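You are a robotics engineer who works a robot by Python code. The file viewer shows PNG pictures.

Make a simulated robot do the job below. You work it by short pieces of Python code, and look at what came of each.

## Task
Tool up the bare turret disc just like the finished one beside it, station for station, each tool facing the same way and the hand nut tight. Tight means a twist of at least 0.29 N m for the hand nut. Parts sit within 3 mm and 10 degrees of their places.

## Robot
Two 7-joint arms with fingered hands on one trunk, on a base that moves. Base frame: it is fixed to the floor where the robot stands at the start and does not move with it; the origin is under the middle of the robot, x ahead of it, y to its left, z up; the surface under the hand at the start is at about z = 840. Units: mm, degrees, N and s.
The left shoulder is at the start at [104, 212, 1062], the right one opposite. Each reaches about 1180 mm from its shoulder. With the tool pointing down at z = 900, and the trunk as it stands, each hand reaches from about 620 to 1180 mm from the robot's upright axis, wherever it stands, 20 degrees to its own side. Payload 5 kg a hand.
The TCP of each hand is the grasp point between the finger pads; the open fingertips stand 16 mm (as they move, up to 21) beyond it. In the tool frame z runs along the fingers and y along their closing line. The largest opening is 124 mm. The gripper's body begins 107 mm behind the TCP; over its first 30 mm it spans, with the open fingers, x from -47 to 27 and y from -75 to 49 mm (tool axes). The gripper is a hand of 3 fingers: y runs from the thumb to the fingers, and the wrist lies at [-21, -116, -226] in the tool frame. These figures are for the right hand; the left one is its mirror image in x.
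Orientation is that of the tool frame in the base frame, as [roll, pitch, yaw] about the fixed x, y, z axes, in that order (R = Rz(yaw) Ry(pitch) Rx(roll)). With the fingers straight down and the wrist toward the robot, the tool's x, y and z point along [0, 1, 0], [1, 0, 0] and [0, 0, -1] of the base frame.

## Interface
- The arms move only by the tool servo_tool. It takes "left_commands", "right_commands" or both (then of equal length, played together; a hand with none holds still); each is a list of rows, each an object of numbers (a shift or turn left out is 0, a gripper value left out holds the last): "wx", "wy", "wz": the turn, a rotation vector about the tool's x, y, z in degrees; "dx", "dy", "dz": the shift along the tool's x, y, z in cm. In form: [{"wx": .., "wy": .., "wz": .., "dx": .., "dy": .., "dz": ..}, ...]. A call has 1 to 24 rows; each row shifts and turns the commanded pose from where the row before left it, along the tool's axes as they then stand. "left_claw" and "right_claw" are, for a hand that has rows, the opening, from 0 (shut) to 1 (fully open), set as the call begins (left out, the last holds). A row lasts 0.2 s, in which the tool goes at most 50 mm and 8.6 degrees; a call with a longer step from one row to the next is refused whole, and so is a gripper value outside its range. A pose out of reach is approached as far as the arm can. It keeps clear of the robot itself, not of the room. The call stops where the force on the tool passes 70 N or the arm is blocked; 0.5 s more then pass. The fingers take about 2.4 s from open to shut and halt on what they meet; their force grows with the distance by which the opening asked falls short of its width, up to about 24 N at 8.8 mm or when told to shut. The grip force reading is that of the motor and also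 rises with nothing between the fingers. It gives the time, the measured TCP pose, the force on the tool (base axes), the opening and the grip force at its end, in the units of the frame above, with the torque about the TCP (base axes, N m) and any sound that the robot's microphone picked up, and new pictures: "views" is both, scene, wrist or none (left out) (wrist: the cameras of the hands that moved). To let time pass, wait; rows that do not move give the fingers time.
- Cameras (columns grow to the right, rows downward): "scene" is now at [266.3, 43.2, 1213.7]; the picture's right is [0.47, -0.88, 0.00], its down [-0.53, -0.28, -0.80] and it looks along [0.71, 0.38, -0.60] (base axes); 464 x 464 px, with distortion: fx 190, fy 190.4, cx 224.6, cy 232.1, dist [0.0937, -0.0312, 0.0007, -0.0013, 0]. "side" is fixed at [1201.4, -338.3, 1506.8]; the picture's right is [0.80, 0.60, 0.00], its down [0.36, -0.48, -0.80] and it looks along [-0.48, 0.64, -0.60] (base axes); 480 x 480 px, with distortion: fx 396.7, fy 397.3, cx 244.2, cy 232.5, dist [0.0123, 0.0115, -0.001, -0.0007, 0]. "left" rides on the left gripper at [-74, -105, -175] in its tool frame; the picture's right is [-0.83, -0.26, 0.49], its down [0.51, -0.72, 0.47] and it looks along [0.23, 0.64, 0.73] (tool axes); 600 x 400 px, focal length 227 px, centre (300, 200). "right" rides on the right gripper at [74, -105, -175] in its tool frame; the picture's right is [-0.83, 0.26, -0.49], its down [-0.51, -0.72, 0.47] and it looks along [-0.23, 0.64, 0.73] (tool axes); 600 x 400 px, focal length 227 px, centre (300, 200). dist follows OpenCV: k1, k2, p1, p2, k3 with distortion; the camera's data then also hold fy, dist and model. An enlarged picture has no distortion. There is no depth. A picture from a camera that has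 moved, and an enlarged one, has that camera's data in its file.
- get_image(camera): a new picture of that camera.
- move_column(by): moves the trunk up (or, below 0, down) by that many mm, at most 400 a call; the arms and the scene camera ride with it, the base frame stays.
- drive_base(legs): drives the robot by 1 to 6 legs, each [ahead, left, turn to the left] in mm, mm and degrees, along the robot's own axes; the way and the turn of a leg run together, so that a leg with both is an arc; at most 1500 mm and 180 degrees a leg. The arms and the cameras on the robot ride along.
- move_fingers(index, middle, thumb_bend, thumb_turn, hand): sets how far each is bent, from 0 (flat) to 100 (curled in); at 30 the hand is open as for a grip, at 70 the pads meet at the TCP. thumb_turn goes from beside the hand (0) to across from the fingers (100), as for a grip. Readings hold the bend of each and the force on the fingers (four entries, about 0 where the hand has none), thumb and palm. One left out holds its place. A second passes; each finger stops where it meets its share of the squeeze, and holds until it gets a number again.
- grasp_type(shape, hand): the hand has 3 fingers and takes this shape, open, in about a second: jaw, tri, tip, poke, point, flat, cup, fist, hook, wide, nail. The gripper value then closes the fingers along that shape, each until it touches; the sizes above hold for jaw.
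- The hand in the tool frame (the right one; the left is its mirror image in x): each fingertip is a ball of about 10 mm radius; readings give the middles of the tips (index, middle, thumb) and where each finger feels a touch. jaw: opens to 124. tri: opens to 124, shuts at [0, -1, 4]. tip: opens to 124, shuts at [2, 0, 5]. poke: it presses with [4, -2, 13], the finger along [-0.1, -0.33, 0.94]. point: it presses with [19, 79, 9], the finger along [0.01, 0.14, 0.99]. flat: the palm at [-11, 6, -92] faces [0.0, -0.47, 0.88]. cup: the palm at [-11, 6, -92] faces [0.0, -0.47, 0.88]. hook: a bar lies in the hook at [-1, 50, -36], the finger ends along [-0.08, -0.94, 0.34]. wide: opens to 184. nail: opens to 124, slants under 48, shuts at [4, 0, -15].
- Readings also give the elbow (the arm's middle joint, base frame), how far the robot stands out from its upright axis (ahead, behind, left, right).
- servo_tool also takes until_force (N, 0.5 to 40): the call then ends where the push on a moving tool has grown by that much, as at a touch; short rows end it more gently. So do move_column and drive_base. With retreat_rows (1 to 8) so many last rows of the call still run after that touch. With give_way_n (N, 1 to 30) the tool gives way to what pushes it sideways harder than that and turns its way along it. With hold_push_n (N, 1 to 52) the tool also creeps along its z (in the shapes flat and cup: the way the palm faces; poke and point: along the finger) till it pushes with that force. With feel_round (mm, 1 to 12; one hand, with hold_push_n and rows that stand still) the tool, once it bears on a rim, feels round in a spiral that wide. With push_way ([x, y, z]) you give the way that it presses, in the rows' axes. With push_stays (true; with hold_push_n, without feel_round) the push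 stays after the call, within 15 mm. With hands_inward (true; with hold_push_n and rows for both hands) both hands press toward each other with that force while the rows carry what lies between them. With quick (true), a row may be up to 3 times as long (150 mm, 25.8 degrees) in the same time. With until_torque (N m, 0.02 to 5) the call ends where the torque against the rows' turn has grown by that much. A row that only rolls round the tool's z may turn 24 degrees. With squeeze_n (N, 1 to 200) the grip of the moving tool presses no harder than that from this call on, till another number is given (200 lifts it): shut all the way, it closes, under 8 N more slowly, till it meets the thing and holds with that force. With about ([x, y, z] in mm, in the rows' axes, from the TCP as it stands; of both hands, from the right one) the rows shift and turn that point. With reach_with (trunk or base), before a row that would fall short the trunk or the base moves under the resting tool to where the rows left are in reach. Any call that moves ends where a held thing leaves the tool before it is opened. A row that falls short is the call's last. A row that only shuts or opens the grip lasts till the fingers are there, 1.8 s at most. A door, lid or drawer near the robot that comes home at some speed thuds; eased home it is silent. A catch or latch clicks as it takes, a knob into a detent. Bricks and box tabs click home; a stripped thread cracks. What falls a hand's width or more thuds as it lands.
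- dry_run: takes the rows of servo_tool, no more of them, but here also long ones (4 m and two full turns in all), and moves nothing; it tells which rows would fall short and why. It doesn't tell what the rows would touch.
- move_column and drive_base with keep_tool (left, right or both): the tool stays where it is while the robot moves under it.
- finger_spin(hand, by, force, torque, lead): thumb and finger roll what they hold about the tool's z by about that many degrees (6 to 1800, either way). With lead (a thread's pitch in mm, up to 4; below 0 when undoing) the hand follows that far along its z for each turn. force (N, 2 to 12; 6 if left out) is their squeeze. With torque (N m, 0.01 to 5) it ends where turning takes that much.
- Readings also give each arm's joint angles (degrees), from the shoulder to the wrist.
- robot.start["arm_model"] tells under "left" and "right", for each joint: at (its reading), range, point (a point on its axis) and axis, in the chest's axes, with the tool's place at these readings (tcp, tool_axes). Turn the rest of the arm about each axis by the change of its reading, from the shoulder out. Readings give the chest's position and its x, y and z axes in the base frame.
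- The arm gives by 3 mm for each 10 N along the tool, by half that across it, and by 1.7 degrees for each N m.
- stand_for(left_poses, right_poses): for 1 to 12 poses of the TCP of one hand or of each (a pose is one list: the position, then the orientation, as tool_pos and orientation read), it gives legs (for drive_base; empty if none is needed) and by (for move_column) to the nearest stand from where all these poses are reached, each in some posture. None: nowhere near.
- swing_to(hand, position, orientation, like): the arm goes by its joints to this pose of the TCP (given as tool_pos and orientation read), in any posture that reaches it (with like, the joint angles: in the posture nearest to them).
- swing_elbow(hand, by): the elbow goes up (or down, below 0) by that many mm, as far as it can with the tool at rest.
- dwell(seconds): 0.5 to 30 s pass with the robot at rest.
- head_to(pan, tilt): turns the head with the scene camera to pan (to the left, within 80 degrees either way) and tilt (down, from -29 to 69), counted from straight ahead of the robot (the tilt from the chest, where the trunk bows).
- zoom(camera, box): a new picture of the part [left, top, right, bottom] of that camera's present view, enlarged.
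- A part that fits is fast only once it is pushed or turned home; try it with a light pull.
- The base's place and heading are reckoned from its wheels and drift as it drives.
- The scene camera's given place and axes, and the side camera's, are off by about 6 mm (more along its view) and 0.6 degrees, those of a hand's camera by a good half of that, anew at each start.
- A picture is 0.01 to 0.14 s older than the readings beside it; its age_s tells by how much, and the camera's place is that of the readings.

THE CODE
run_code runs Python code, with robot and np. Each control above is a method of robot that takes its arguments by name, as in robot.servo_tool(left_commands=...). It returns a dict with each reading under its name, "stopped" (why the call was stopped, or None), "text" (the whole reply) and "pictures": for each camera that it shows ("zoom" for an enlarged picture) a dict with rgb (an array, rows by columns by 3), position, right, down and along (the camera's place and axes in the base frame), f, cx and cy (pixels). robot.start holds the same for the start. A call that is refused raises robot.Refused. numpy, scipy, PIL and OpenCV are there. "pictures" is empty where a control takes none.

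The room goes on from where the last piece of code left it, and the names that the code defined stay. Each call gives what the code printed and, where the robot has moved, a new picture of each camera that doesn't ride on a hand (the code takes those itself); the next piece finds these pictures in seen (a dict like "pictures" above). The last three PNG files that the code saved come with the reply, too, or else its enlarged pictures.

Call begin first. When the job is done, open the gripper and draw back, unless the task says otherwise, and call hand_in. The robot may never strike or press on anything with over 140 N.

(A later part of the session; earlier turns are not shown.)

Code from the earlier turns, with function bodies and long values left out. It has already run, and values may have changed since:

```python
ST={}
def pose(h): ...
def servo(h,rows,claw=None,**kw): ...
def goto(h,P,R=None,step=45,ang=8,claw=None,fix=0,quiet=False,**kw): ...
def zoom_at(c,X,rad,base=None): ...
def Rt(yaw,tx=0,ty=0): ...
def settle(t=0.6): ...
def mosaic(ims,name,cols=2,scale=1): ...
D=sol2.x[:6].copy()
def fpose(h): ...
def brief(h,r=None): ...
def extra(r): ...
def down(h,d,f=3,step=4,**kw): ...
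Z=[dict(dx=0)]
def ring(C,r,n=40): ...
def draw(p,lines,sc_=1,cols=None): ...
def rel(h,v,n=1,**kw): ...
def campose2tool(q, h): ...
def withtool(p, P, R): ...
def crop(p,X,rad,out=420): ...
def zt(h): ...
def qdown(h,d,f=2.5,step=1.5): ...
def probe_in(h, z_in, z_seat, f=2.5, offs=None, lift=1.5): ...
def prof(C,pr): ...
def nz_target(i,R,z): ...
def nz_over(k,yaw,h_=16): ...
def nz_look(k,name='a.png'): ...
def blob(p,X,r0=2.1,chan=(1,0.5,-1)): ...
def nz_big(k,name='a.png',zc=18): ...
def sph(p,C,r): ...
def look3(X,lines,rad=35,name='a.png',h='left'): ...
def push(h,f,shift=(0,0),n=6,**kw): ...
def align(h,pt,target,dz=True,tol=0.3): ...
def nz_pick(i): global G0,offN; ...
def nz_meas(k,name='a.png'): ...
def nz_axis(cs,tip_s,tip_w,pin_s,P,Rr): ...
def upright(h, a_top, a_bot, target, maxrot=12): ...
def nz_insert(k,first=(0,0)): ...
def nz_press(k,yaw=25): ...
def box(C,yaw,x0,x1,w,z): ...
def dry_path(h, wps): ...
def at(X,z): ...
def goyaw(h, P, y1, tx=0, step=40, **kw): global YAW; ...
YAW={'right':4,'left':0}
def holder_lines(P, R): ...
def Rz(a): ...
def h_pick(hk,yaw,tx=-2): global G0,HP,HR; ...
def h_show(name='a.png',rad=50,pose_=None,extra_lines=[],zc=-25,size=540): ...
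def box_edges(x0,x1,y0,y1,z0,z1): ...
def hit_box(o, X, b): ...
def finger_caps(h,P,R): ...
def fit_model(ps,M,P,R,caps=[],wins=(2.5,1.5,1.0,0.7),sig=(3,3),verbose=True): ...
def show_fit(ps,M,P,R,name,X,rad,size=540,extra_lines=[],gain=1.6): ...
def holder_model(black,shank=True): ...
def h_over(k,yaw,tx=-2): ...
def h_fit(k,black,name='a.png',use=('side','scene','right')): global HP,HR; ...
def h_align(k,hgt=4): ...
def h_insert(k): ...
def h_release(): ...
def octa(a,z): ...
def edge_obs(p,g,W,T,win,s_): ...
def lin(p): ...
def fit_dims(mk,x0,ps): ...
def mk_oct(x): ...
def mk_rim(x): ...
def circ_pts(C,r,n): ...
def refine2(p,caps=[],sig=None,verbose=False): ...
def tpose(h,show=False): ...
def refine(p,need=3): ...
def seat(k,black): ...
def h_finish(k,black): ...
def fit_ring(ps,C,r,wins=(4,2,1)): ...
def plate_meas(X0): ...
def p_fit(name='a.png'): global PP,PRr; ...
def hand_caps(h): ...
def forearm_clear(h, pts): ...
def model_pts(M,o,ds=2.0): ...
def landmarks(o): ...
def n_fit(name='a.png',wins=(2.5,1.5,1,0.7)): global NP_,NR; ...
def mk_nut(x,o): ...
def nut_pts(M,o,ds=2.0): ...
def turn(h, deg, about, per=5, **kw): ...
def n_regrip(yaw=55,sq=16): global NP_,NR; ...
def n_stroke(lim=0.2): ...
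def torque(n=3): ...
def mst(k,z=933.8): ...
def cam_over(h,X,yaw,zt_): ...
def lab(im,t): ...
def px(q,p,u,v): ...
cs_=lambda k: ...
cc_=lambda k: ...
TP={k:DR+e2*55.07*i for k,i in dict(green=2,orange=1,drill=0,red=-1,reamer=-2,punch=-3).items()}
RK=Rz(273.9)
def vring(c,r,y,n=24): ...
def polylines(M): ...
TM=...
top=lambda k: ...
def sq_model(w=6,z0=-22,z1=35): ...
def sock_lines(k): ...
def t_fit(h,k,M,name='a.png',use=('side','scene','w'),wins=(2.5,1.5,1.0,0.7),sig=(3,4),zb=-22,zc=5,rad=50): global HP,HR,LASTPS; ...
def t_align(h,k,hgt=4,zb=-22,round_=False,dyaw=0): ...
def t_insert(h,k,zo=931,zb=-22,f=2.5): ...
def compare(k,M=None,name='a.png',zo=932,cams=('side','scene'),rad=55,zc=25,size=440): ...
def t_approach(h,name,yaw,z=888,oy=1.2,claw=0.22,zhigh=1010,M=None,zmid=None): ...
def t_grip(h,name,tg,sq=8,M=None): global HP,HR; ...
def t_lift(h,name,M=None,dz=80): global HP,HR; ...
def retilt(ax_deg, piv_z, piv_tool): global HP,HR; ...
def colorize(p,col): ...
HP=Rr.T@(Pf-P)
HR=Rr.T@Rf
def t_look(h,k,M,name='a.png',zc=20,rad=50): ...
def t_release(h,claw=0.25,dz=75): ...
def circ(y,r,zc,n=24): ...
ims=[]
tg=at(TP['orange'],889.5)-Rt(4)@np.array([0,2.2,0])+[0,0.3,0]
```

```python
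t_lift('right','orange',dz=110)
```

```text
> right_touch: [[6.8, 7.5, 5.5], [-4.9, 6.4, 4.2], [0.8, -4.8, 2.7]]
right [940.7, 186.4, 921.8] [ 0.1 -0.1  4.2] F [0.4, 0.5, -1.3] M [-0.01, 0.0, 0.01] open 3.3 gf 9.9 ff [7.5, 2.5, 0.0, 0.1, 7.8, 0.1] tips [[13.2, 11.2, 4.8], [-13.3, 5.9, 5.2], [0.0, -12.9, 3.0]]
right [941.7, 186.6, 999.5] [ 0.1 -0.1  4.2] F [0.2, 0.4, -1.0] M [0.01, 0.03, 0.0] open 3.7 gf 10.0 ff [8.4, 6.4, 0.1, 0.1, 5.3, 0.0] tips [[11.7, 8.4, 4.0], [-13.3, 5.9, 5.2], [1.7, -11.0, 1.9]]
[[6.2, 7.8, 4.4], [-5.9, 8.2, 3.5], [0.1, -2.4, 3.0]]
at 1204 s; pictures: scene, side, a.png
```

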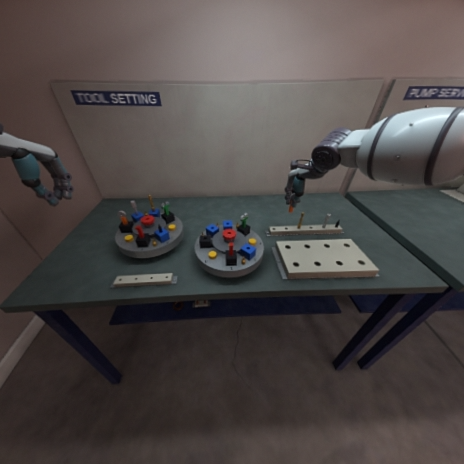

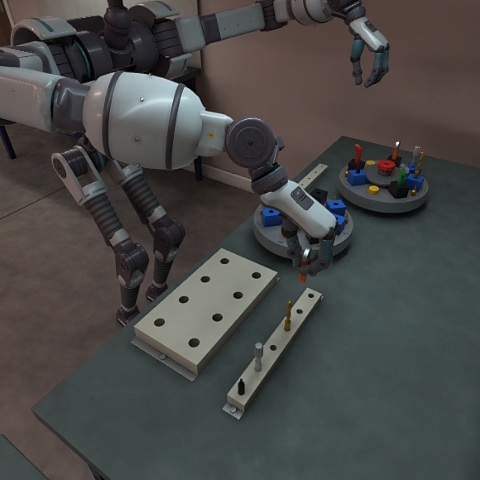

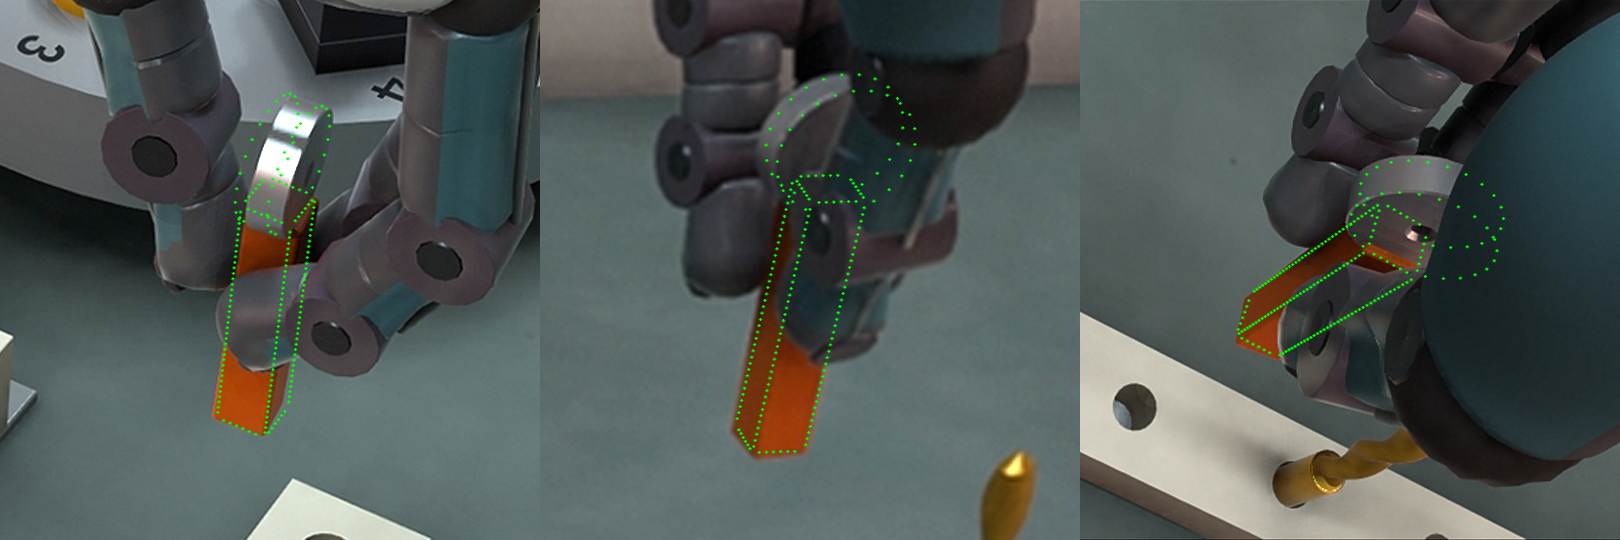

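```python
goyaw('right',at(TP['orange'],1070),4,step=25)
goyaw('right',at(top(7),1070),-86,step=30); settle(); brief('right')
goto('right',at(top(7),995),Rt(-86),step=15,quiet=True); settle()
OS=dict(boxes=[(-5.5,5.5,-5.5,5.5,-22,36.5)])
def t_fit2(h,k,M,col,dyaw=0,wins=(2,1.2,0.8,0.6),zc=12,rad=52,zb=-22,Mshow=None):
    global HP,HR,LASTPS
    P,Rr,n=tpose(h,True);X=P+Rr@HP;ps_=[]
    for c in ('side','scene',h):
        p=zoom_at(c,X+[0,0,zc],rad+5)
        if c==h: p=withtool(p,P,Rr)
        if c=='scene': p=refine(p,3)[0]
        ps_.append(p)
    LASTPS=ps_;pc=[colorize(p,col) for p in ps_] if col else ps_
    Pf,Rf,ob=fit_model(pc,M,X,Rr@HR,finger_caps(h,P,Rr),wins=wins,sig=(3,4))
    HP=Rr.T@(Pf-P);HR=Rr.T@Rf;want=(D[3]+45*(k-1))+dyaw
    print('shank end',Pf+Rf@[0,0,zb],'socket',top(k),'tilt',np.degrees(Rf[:2,2]),'yaw err',(np.degrees(np.arctan2(Rf[1,0],Rf[0,0]))-want+180)%360-180,'HP',HP)
    show_fit(ps_,Mshow or M,Pf,Rf,'a.png',Pf+[0,0,zc],rad,extra_lines=sock_lines(k))
t_fit2('right',7,OS,'orange',90,Mshow=TM['orange'])
```

```text
right [788.9, 528.2, 1070.1] [  0.1  -0.2 -85.9] F [0.1, 0.1, -1.3] M [0.02, 0.0, 0.01] open 1.7 gf 10.7 ff [7.1, 7.3, 0.0, 0.0, 5.3, 0.0] tips [[12.5, 7.6, 3.5], [-12.3, 3.3, 3.3], [0.6, -9.8, 1.4]]
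right at [790.9, 527.7, 992.2] [-179.9, -0.1, 4.1] err [-0.99  1.64  2.8 ] [-0.11  0.09 -0.1 ] F [-0.7, -0.5, -0.4]
refine2 right [ 0.15 -0.3  -0.58  0.06  0.01  0.08] 355 254
tpose 254 [791.53 528.39 993.57] [  0.15  -0.17 -85.86] reading [790.9, 527.6, 992.5]
fit shift [-0.61 -2.87 -1.65] turn [-2.08  0.82 -5.9 ] n [47, 44, 34] median res 0.13
shank end [789.87 523.04 947.23] socket [789.91 529.34 933.79] tilt [0.77 2.  ] yaw err -5.999897390609931 HP [-1.76  4.53 24.34]
at 1211 s; pictures: scene, side, a.png
```

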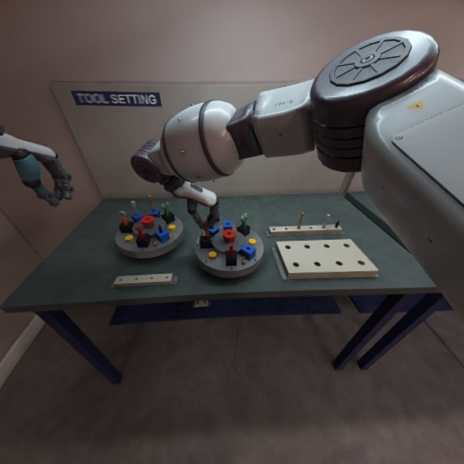

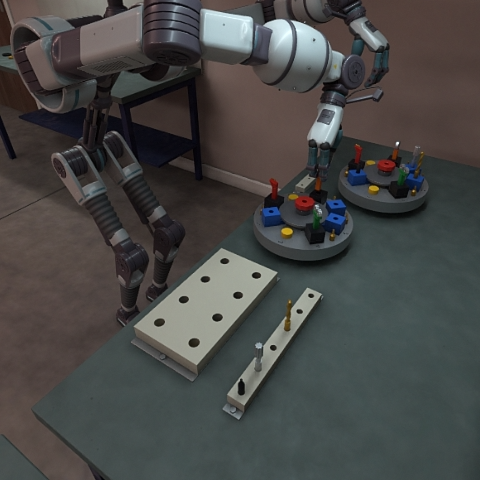

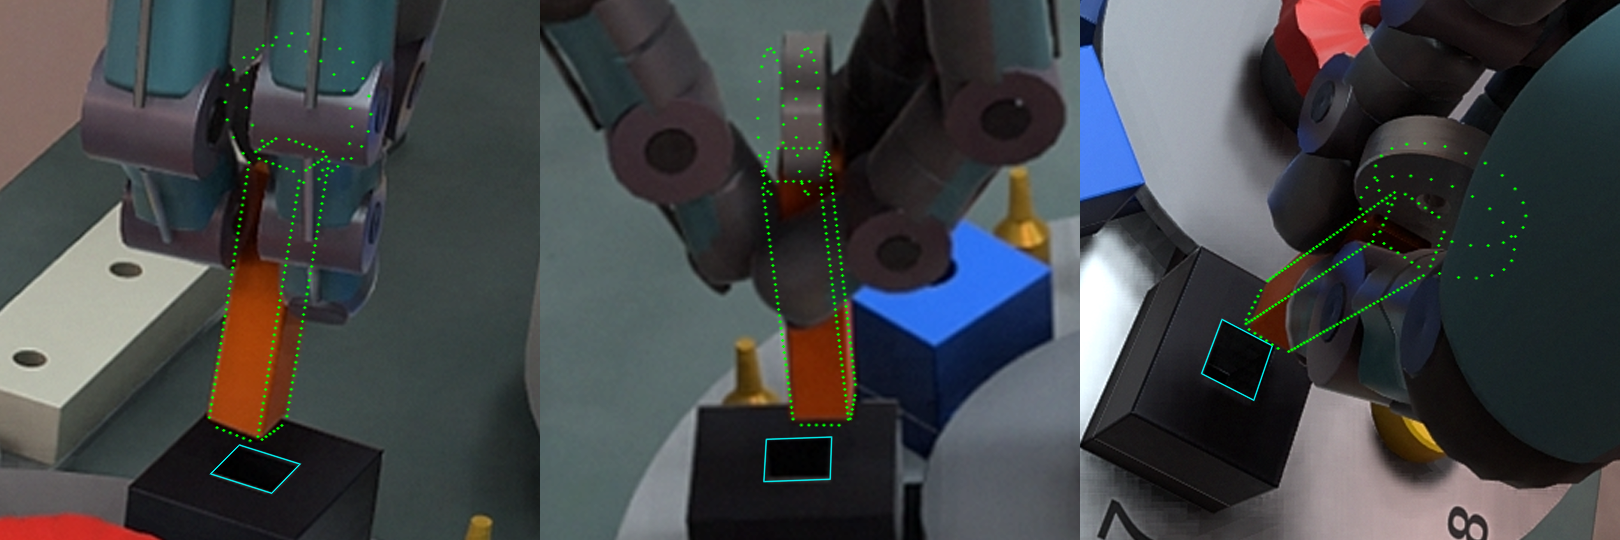

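```python
P,Rr,n=tpose('right')
b=HP+HR@[0,0,-22]+[0.8,-0.3,-1]
retilt([3.2,0,-3],-22,b)
Pf,Rf,ob=fit_model(LASTPS,TM['orange'],P+Rr@HP,Rr@HR,finger_caps('right',P,Rr),wins=(1.5,1.0,0.7,0.5),sig=(3,4))
print(Pf+Rf@[0,0,-22],top(7),np.degrees(Rf[:2,2]),np.degrees(np.arctan2(Rf[1,0],Rf[0,0]))%360-183.92)
show_fit(LASTPS,TM['orange'],Pf,Rf,'a.png',Pf+[0,0,17],52,extra_lines=sock_lines(7))
```

```text
fit shift [-0.17  0.15 -0.03] turn [-0.41  2.27  1.29] n [60, 66, 59] median res 0.06
[789.61 523.37 948.28] [789.91 529.34 933.79] [ 3.27 -0.69] -1.6525189276368621
at 1211 s; pictures: a.png
```

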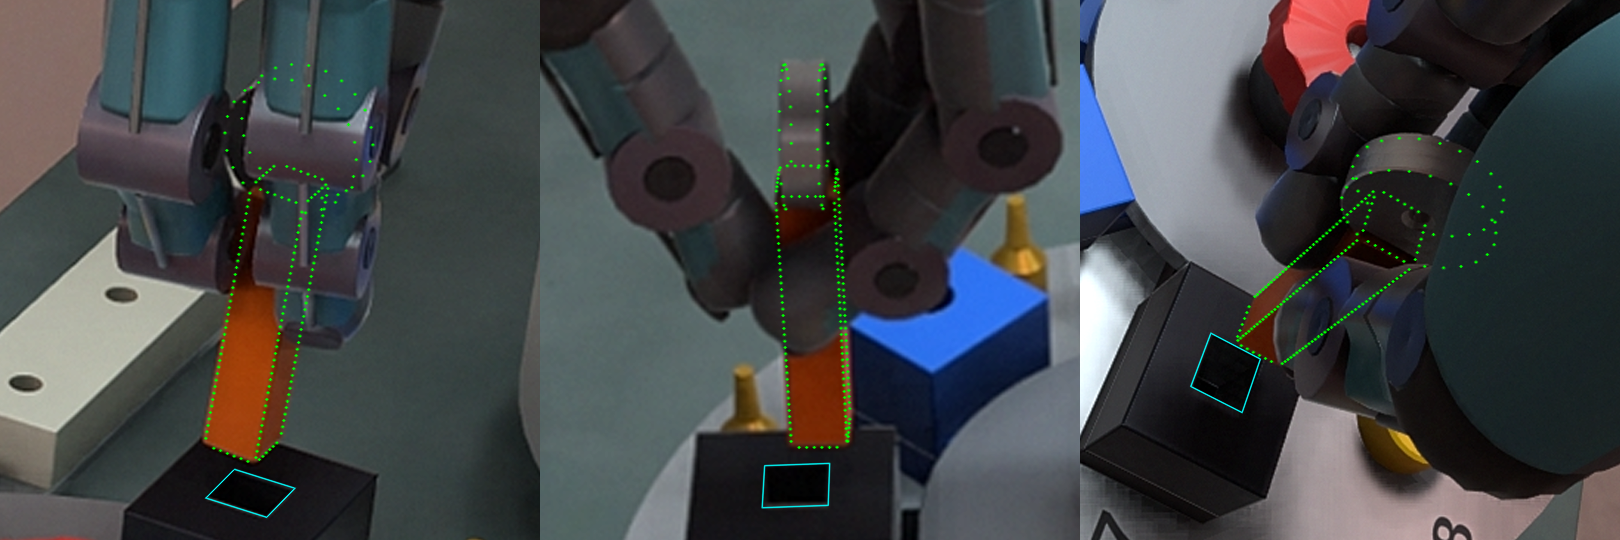

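```python
HP=Rr.T@(Pf-P);HR=Rr.T@Rf
TM['orange']=dict(boxes=[(-5.5,5.5,-5.5,5.5,-22,36.5)],lines=circ(4,13.7,46.3)+circ(-4,13.7,46.3))
t_align('right',7,4,dyaw=90)
t_fit2('right',7,TM['orange'],None,90,wins=(1.0,0.7,0.5),zc=17)
import shutil; shutil.copy('a.png','b.png')
ok,zs=t_insert('right',7,zo=931.3)
t_look('right',7,TM['orange'],zc=25)
```

```text
aligned [789.71 529.74 937.8 ] target [789.91 529.34 937.79] n 256 [ -1.21  -3.07 -84.29]
rot err [ 0.48 -0.26  0.16]
refine2 right [-1.21 -0.57  0.28  0.11 -0.   -0.02] 336 255
tpose 255 [789.15 535.66 983.05] [ -1.22  -3.07 -84.28] reading [787.4, 535.8, 983.7]
fit shift [ 0.   -0.03  0.21] turn [ 0.1   0.45 -0.48] n [61, 59, 63] median res 0.06
shank end [789.58 529.76 937.99] socket [789.91 529.34 933.79] tilt [0.7  0.38] yaw err -0.6414681844346433 HP [-1.12  5.31 23.15]
seat TCP z 953.8980102480003 in 973.3817645706453
  try [0. 0.] -> [788.5, 534.9, 954.1] F [-0.6, 1.6, 0.5] open 1.7 stop
ok True origin [790.53 528.59 931.48]
right [788.5, 534.9, 954.1] [ -1.2  -3.1 -84.4] F [-0.6, 1.6, 0.5] M [0.0, -0.02, 0.04] open 1.7 gf 10.7 ff [7.4, 7.5, 0.0, 0.0, 5.8, 0.0] tips [[12.5, 7.6, 3.5], [-12.3, 3.3, 3.3], [0.6, -9.8, 1.4]]
origin [790.53 528.59 931.48]
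at 1222 s; pictures: scene, side, b.png, a.png
```

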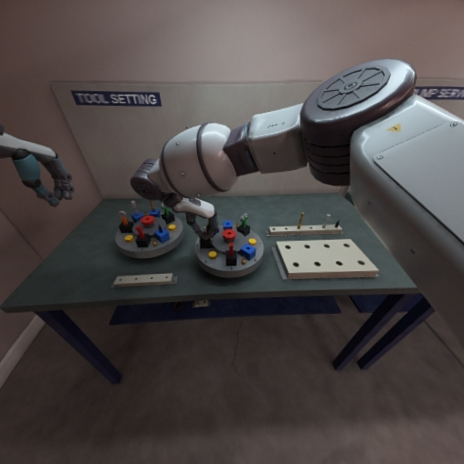

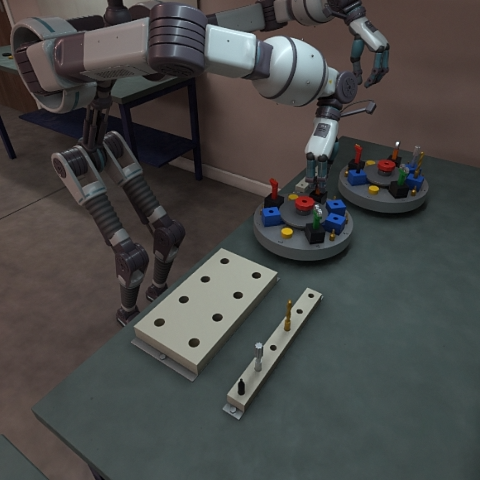

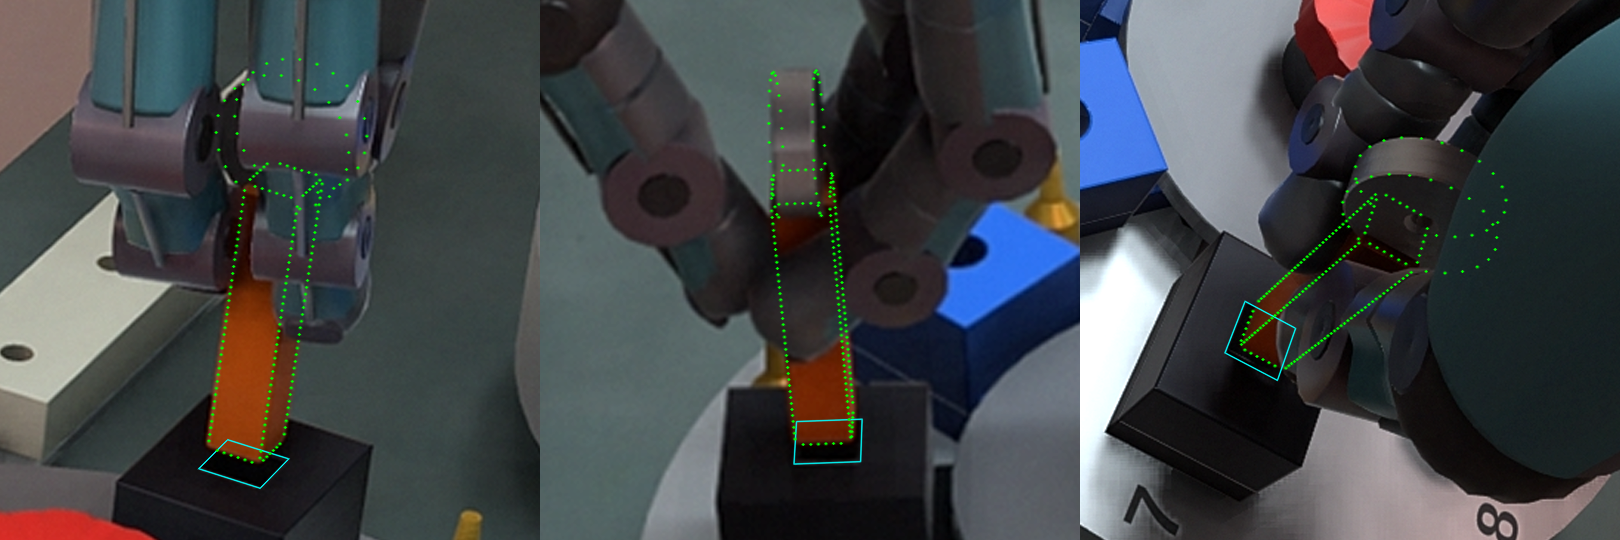

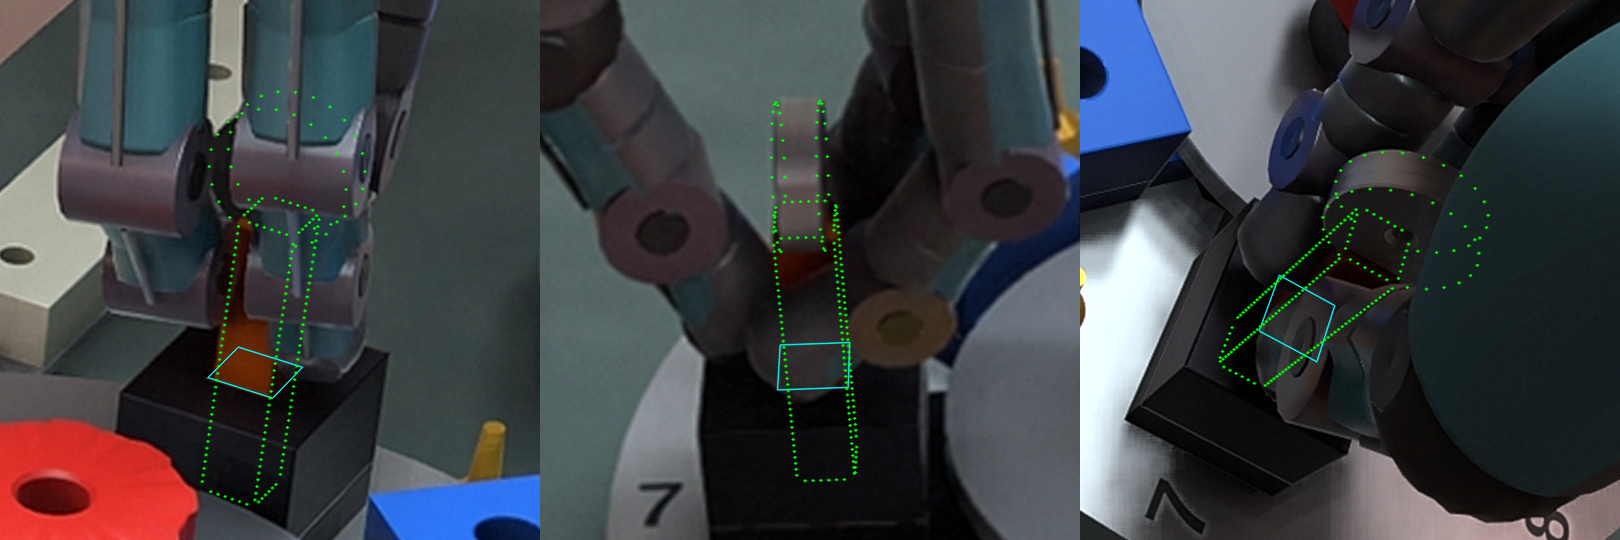

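```python
t_release('right',0.22,85); YAW['right']=-85
goyaw('right',at(top(7),1045),94,step=30); settle()
P,Rr,n=tpose('right',True)
Rw=Rt(94);tg=at(top(7),956)-Rw@np.array([0,2.2,0])
goto('right',at(tg,1020),Rw,step=15,quiet=True); settle(0.5)
align('right',np.zeros(3),at(tg,1020))
r=down('right',zt('right')-tg[2]-3,f=3,step=5); settle(0.5)
assert not r['stopped']
P,Rr=align('right',np.zeros(3),tg)
ORG=at(top(7),931.3);RO=Rz(183.92);HP=Rr.T@(ORG-P);HR=Rr.T@RO
t_look('right',7,TM['orange'],zc=25)
```

```text
right [787.8, 534.5, 956.2] [ -1.3  -3.1 -84.1] F [0.2, -0.2, -0.1] M [-0.03, 0.0, -0.01] open 27.9 gf 0.1 ff [0.0, 0.1, 0.0, 0.1, 0.0, 0.1] tips [[12.2, 23.8, 4.9], [-12.3, 23.3, 5.3], [0.2, -24.9, 3.5]]
right [788.3, 534.4, 1042.1] [ -1.3  -3.1 -84.1] F [-0.1, 0.1, 0.2] M [0.03, -0.01, -0.03] open 27.9 gf 0.1 ff [0.0, 0.1, 0.0, 0.0, 0.0, 0.0] tips [[12.2, 23.8, 4.9], [-12.3, 23.3, 5.3], [0.2, -24.9, 3.5]]
refine2 right [ 1.71  0.16 -0.49  0.11  0.27 -0.25] 416 278
tpose 278 [ 791.51  527.25 1043.33] [-0.26 -0.42 93.79] reading [791.8, 528.3, 1042.7]
aligned [ 789.86  526.82 1019.46] target [ 790.07  527.14 1020.  ] n 257 [ 0.2  -0.3  93.77]
right [790.3, 529.3, 959.4] [ 0.  -0.1 93.8] F [0.3, -0.4, 0.0] M [-0.03, 0.01, 0.0] open 27.9 gf 0.1 ff [0.0, 0.0, 0.0, 0.0, 0.0, 0.1] tips [[12.2, 23.8, 4.9], [-12.3, 23.3, 5.3], [0.2, -24.9, 3.5]]
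aligned [789.55 527.21 955.48] target [790.07 527.14 956.  ] n 184 [ 0.17 -0.23 93.76]
origin [790.11 529.4  932.22]
at 1247 s; pictures: scene, side, a.png
```

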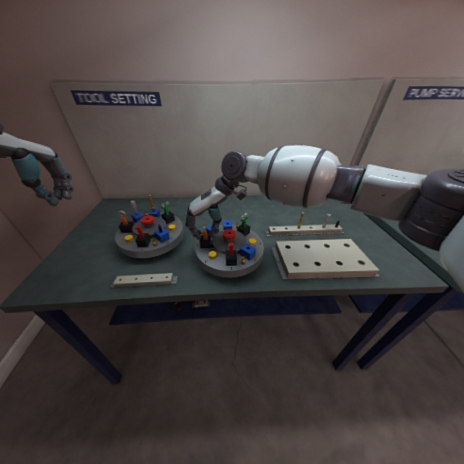

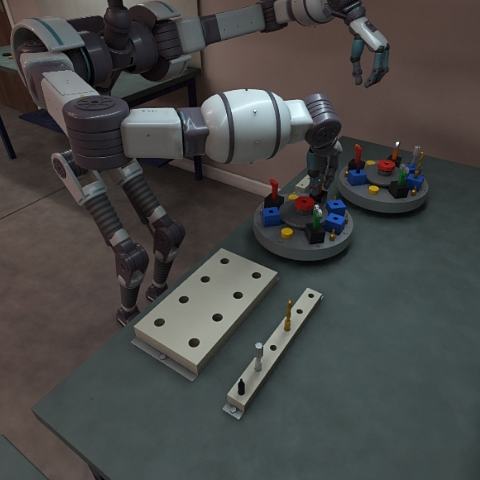

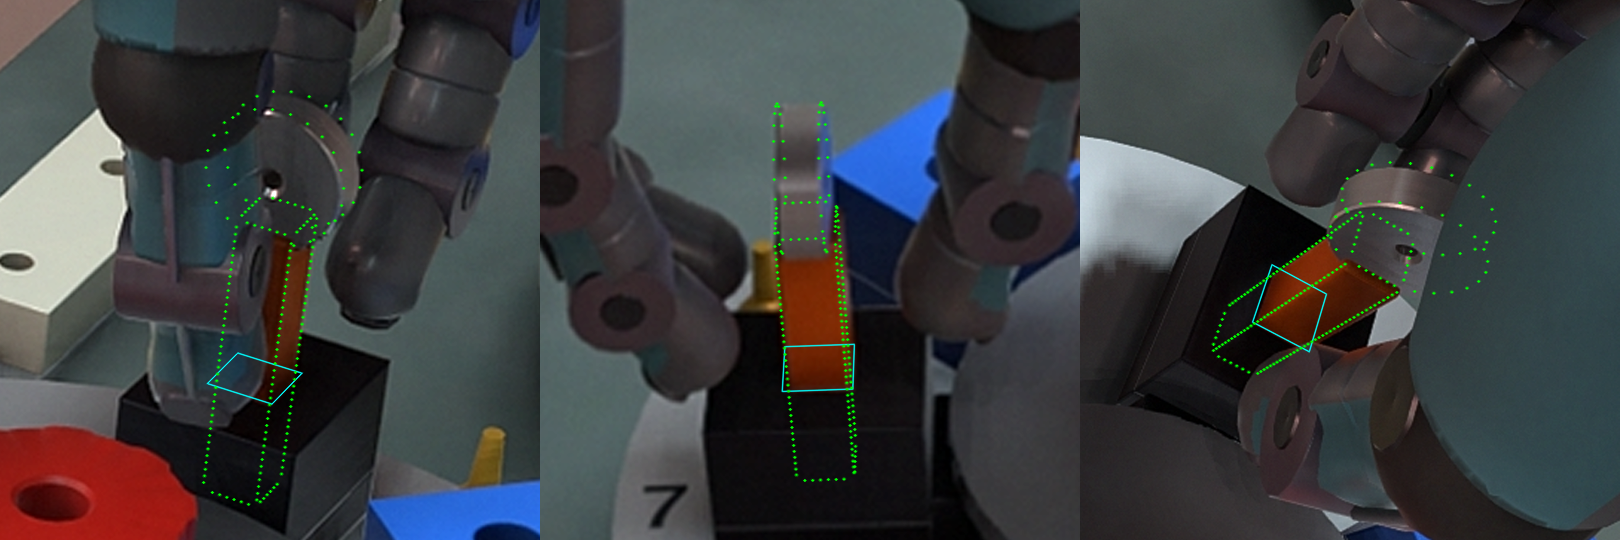

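```python
r=servo('right',Z*6,claw=0.0,squeeze_n=10); settle(); r=servo('right',Z*6); brief('right'); print(ST['right_touch'])
r=rel('right',[0,0,32],8,until_force=6); extra(r); brief('right'); assert not r['stopped']
rel('right',[0,0,14],2); settle(1.0); brief('right')
P=pose('right')[0]
goyaw('right',at(top(7),1002),4,step=30); settle(1.0); brief('right'); print(ST['right_touch'])
HP=HP+[0,1.5,0]
t_fit2('right',7,TM['orange'],None,0,wins=(2.5,1.5,1.0,0.7,0.5),zc=17)
```

```text
right [790.1, 530.4, 956.2] [ 0.  -0.2 93.8] F [0.9, 1.7, 0.0] M [-0.03, 0.0, 0.01] open 5.1 gf 7.0 ff [3.5, 4.1, 0.0, 0.0, 5.3, 0.0] tips [[12.4, 9.1, 4.5], [-13.0, 11.1, 4.8], [0.5, -13.9, 4.0]]
[[4.8, 7.0, 5.0], [-7.0, 5.3, 4.9], [-0.6, -6.1, 3.0]]
  > right_touch: [[5.1, 6.9, 5.0], [-7.9, 6.5, 3.6], [0.1, -5.4, 2.6]]
right [790.2, 527.4, 986.4] [ 0.  -0.1 93.8] F [0.1, 0.0, -0.5] M [0.0, -0.03, -0.01] open 4.8 gf 10.1 ff [4.1, 7.6, 0.0, 0.0, 8.0, 0.1] tips [[11.9, 8.2, 4.1], [-11.2, 11.0, 5.4], [0.7, -12.5, 2.3]]
right [791.0, 529.7, 1001.9] [ 0.  -0.1 93.8] F [0.2, 0.2, -1.0] M [0.04, -0.02, 0.03] open 4.5 gf 9.7 ff [3.9, 8.8, 0.0, 0.0, 8.6, 0.0] tips [[11.9, 8.2, 4.1], [-11.2, 11.0, 5.4], [0.7, -12.5, 2.3]]
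right [788.9, 527.1, 1002.3] [-0.4  0.5  4.3] F [0.7, 0.3, -0.5] M [-0.01, 0.02, -0.04] open 4.7 gf 9.7 ff [3.0, 8.3, 0.1, 0.1, 8.3, 0.1] tips [[11.9, 8.2, 4.1], [-12.6, 11.6, 3.9], [0.6, -12.7, 3.0]]
[[4.8, 6.9, 4.4], [-7.4, 4.7, 4.5], [-1.5, -4.2, 2.7]]
refine2 right [-1.06  0.93 -1.19 -0.17  0.03  0.06] 291 221
tpose 221 [ 787.77  527.99 1002.28] [-0.5   0.51  4.41] reading [788.9, 527.1, 1002.3]
fit shift [-1.32 -1.2  -0.64] turn [-1.    0.78 -9.33] n [96, 52, 66] median res 0.07
shank end [790.28 525.61 955.52] socket [789.91 529.34 933.79] tilt [0.26 1.73] yaw err -8.660680425858118 HP [-1.69  2.26 24.81]
at 1259 s; pictures: scene, side, a.png
```

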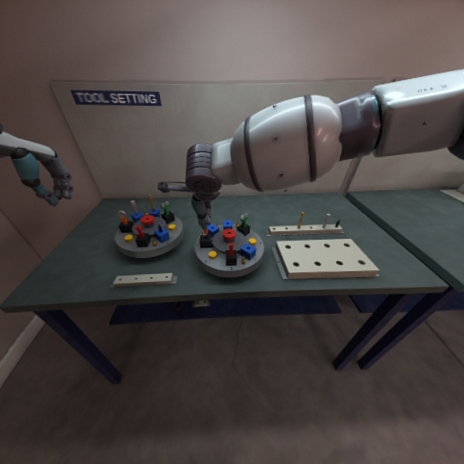

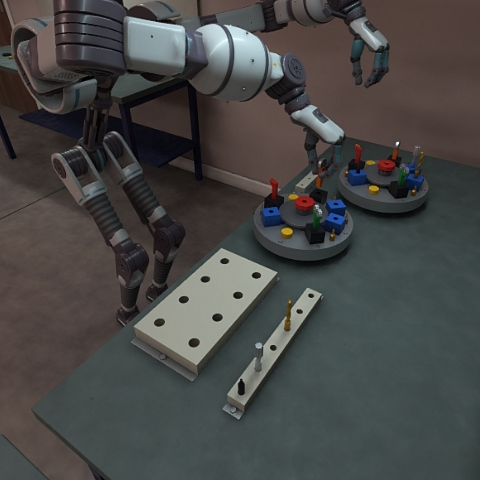

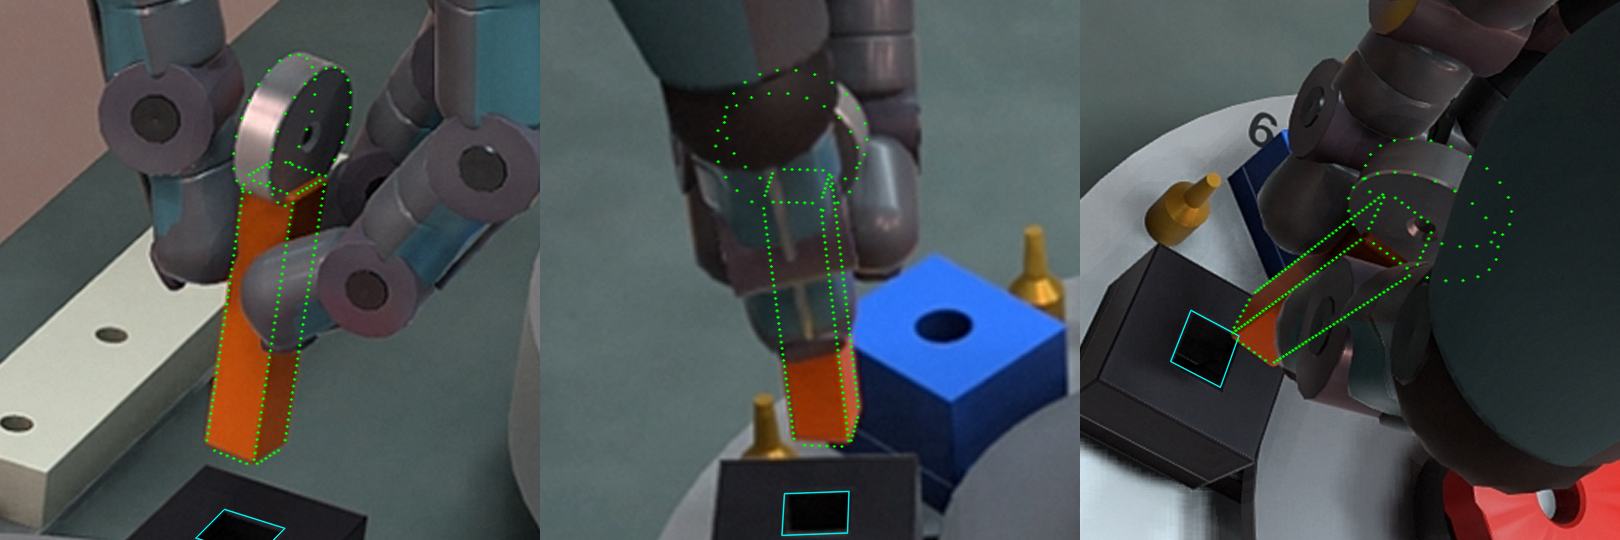

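```python
t_align('right',7,4)
t_fit2('right',7,TM['orange'],None,0,wins=(1.5,1.0,0.7,0.5),zc=17)
shutil.copy('a.png','b.png')
P,Rr,n=tpose('right'); Rf=Rr@HR
if abs((np.degrees(np.arctan2(Rf[1,0],Rf[0,0]))-93.92))>2 or np.degrees(np.linalg.norm(Rf[:2,2]))>1.5: t_align('right',7,4)
ok,zs=t_insert('right',7,zo=931.3)
if ok and zt('right')<zs+3: push('right',6)
t_look('right',7,TM['orange'],zc=25)
```

```text
aligned [789.95 529.11 937.44] target [789.91 529.34 937.79] n 190 [-0.64 -1.77 12.64]
rot err [-0.5  -0.37  0.43]
refine2 right [ 0.48 -0.13 -0.69  0.02 -0.   -0.  ] 238 188
tpose 188 [787.42 529.27 984.25] [-0.64 -1.77 12.65] reading [788.0, 529.7, 984.3]
fit shift [-0.63 -0.06  0.14] turn [0.66 0.69 1.84] n [97, 40, 63] median res 0.07
shank end [789.04 529.3  937.58] socket [789.91 529.34 933.79] tilt [ 1.09 -1.14] yaw err 1.4047620294235799 HP [-1.6   1.63 24.66]
aligned [789.81 529.18 937.76] target [789.91 529.34 937.79] n 181 [-1.3  -0.31 11.48]
rot err [ 0.13 -0.12 -0.23]
seat TCP z 955.6518093882879 in 975.1375592068043
  try [0. 0.] -> [789.8, 530.3, 955.6] F [0.0, 0.3, 0.2] open 4.5 stop
ok True origin [790.23 529.21 931.52]
right [789.8, 530.3, 955.6] [-1.3 -0.3 11.5] F [0.0, 0.3, 0.2] M [0.0, 0.02, 0.0] open 4.5 gf 10.3 ff [4.0, 9.5, 0.0, 0.1, 8.8, 0.0] tips [[11.9, 8.2, 4.1], [-13.2, 11.3, 4.5], [0.6, -12.7, 3.0]]
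push 6 TCP [789.6 530.4 955.1] F [-0.11, -0.44, 3.88] [0.4, -1.0, 5.8] index [795.13 543.89 951.27] [12.1  8.   4.1]
origin [789.94 529.22 931.27]
at 1270 s; pictures: scene, side, b.png, a.png
```

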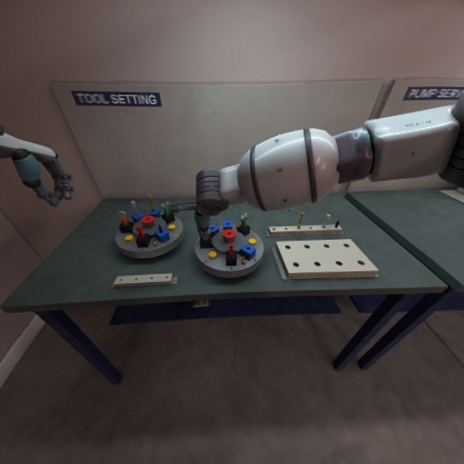

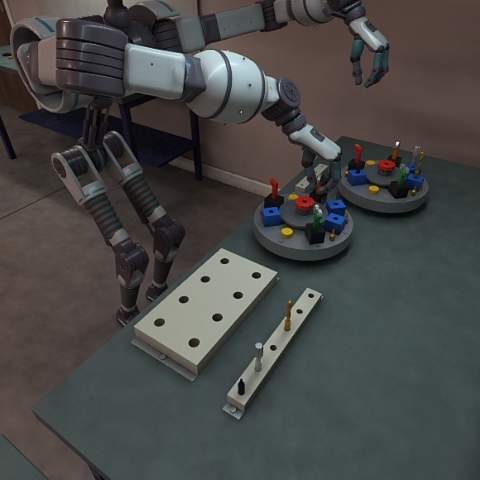

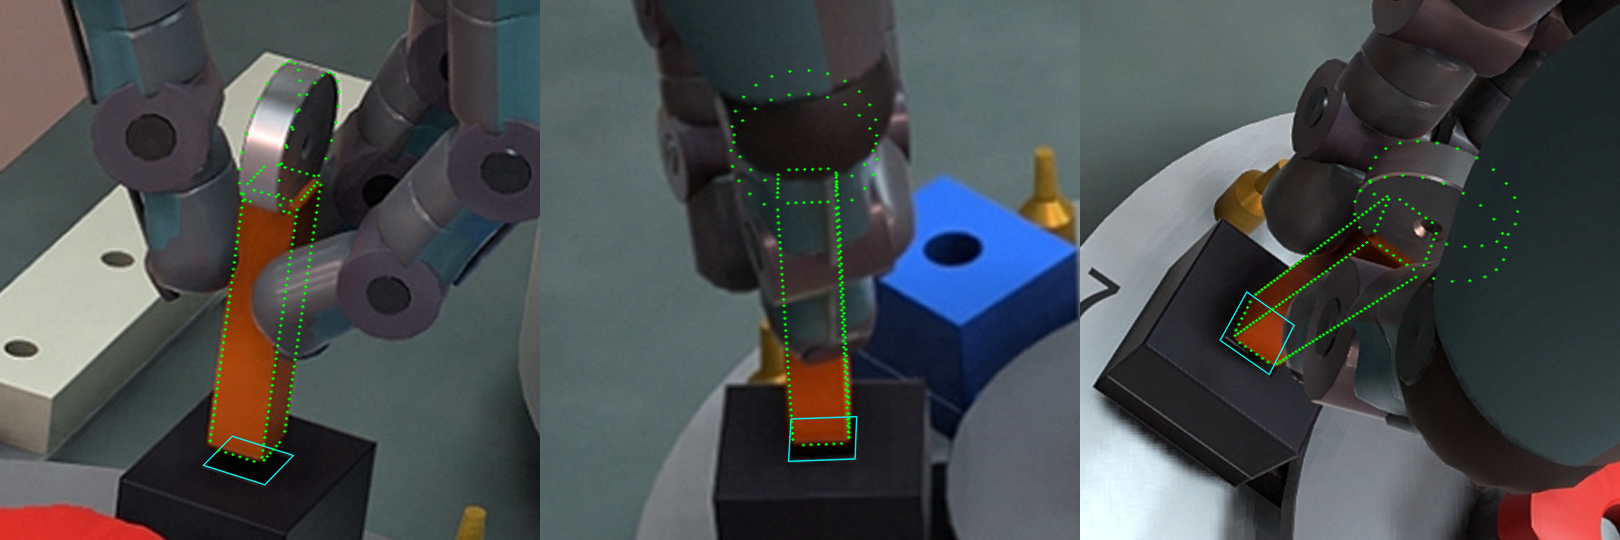

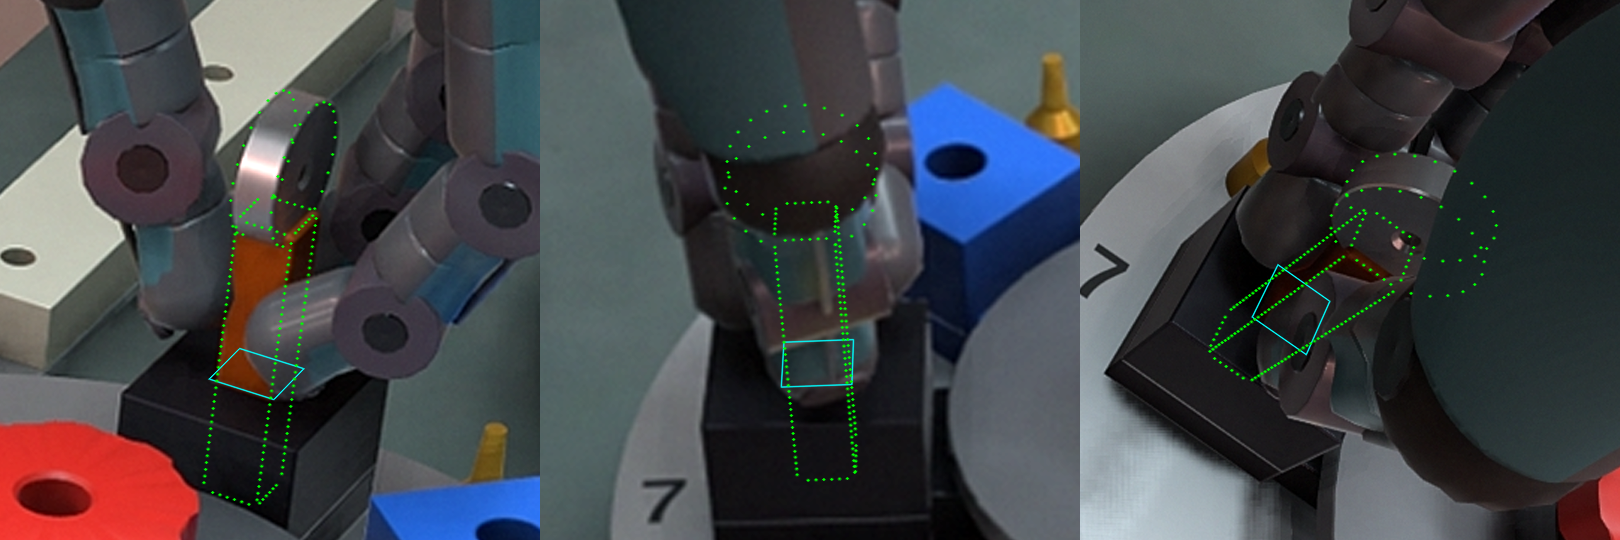

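```python
t_release('right',0.22,100); YAW['right']=11
goyaw('right',[900,100,1070],4,step=35); settle()
compare(7,TM['orange'],'b.png',zo=931.3)
TM['punch']=dict(cyls=[(5.7,0,24)],rings=[(5.7,24,'near'),(1.5,36,'all')])
print(dry_path('right',[(at(TP['punch'],1000),4),(at(TP['punch'],887),4),(at(TP['punch'],1030),4),(at(top(2),1030),20),(at(top(2),952),20)]))
goyaw('right',at(TP['punch'],1020),4,step=35)
Rw=Rt(4);tg=at(TP['punch'],887.5)-Rw@np.array([0,1.0,0])
goto('right',at(tg,935),Rw,step=20,claw=0.2,quiet=True); settle(0.5)
P,Rr=fpose('right')[:2];X=TP['punch']+[0,0,20];print(P,tg)
ps=[zoom_at(c,X,40) for c in('side','scene','right')]; ps[2]=withtool(ps[2],P,Rr)
show_fit(ps,TM['punch'],TP['punch'],RK,'a.png',X,36)
```

```text
right [789.5, 530.3, 955.6] [-1.4 -0.4 11.5] F [-0.4, 0.6, -0.4] M [0.01, 0.01, -0.02] open 27.3 gf 0.0 ff [0.0, 0.1, 0.0, 0.0, 0.0, 0.0] tips [[12.0, 23.3, 5.5], [-11.5, 23.2, 5.3], [0.1, -25.0, 2.8]]
right [787.0, 531.9, 1053.4] [-1.4 -0.4 11.5] F [-0.4, -0.1, -0.8] M [0.02, 0.01, -0.01] open 27.3 gf 0.0 ff [0.0, 0.0, 0.0, 0.1, 0.0, 0.1] tips [[12.0, 23.3, 5.5], [-11.5, 23.2, 5.3], [0.1, -25.0, 2.8]]
every row is in reach
[956.46 -34.95 935.93] [957.84 -33.8  887.5 ]
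at 1287 s; pictures: scene, side, b.png, a.png
```

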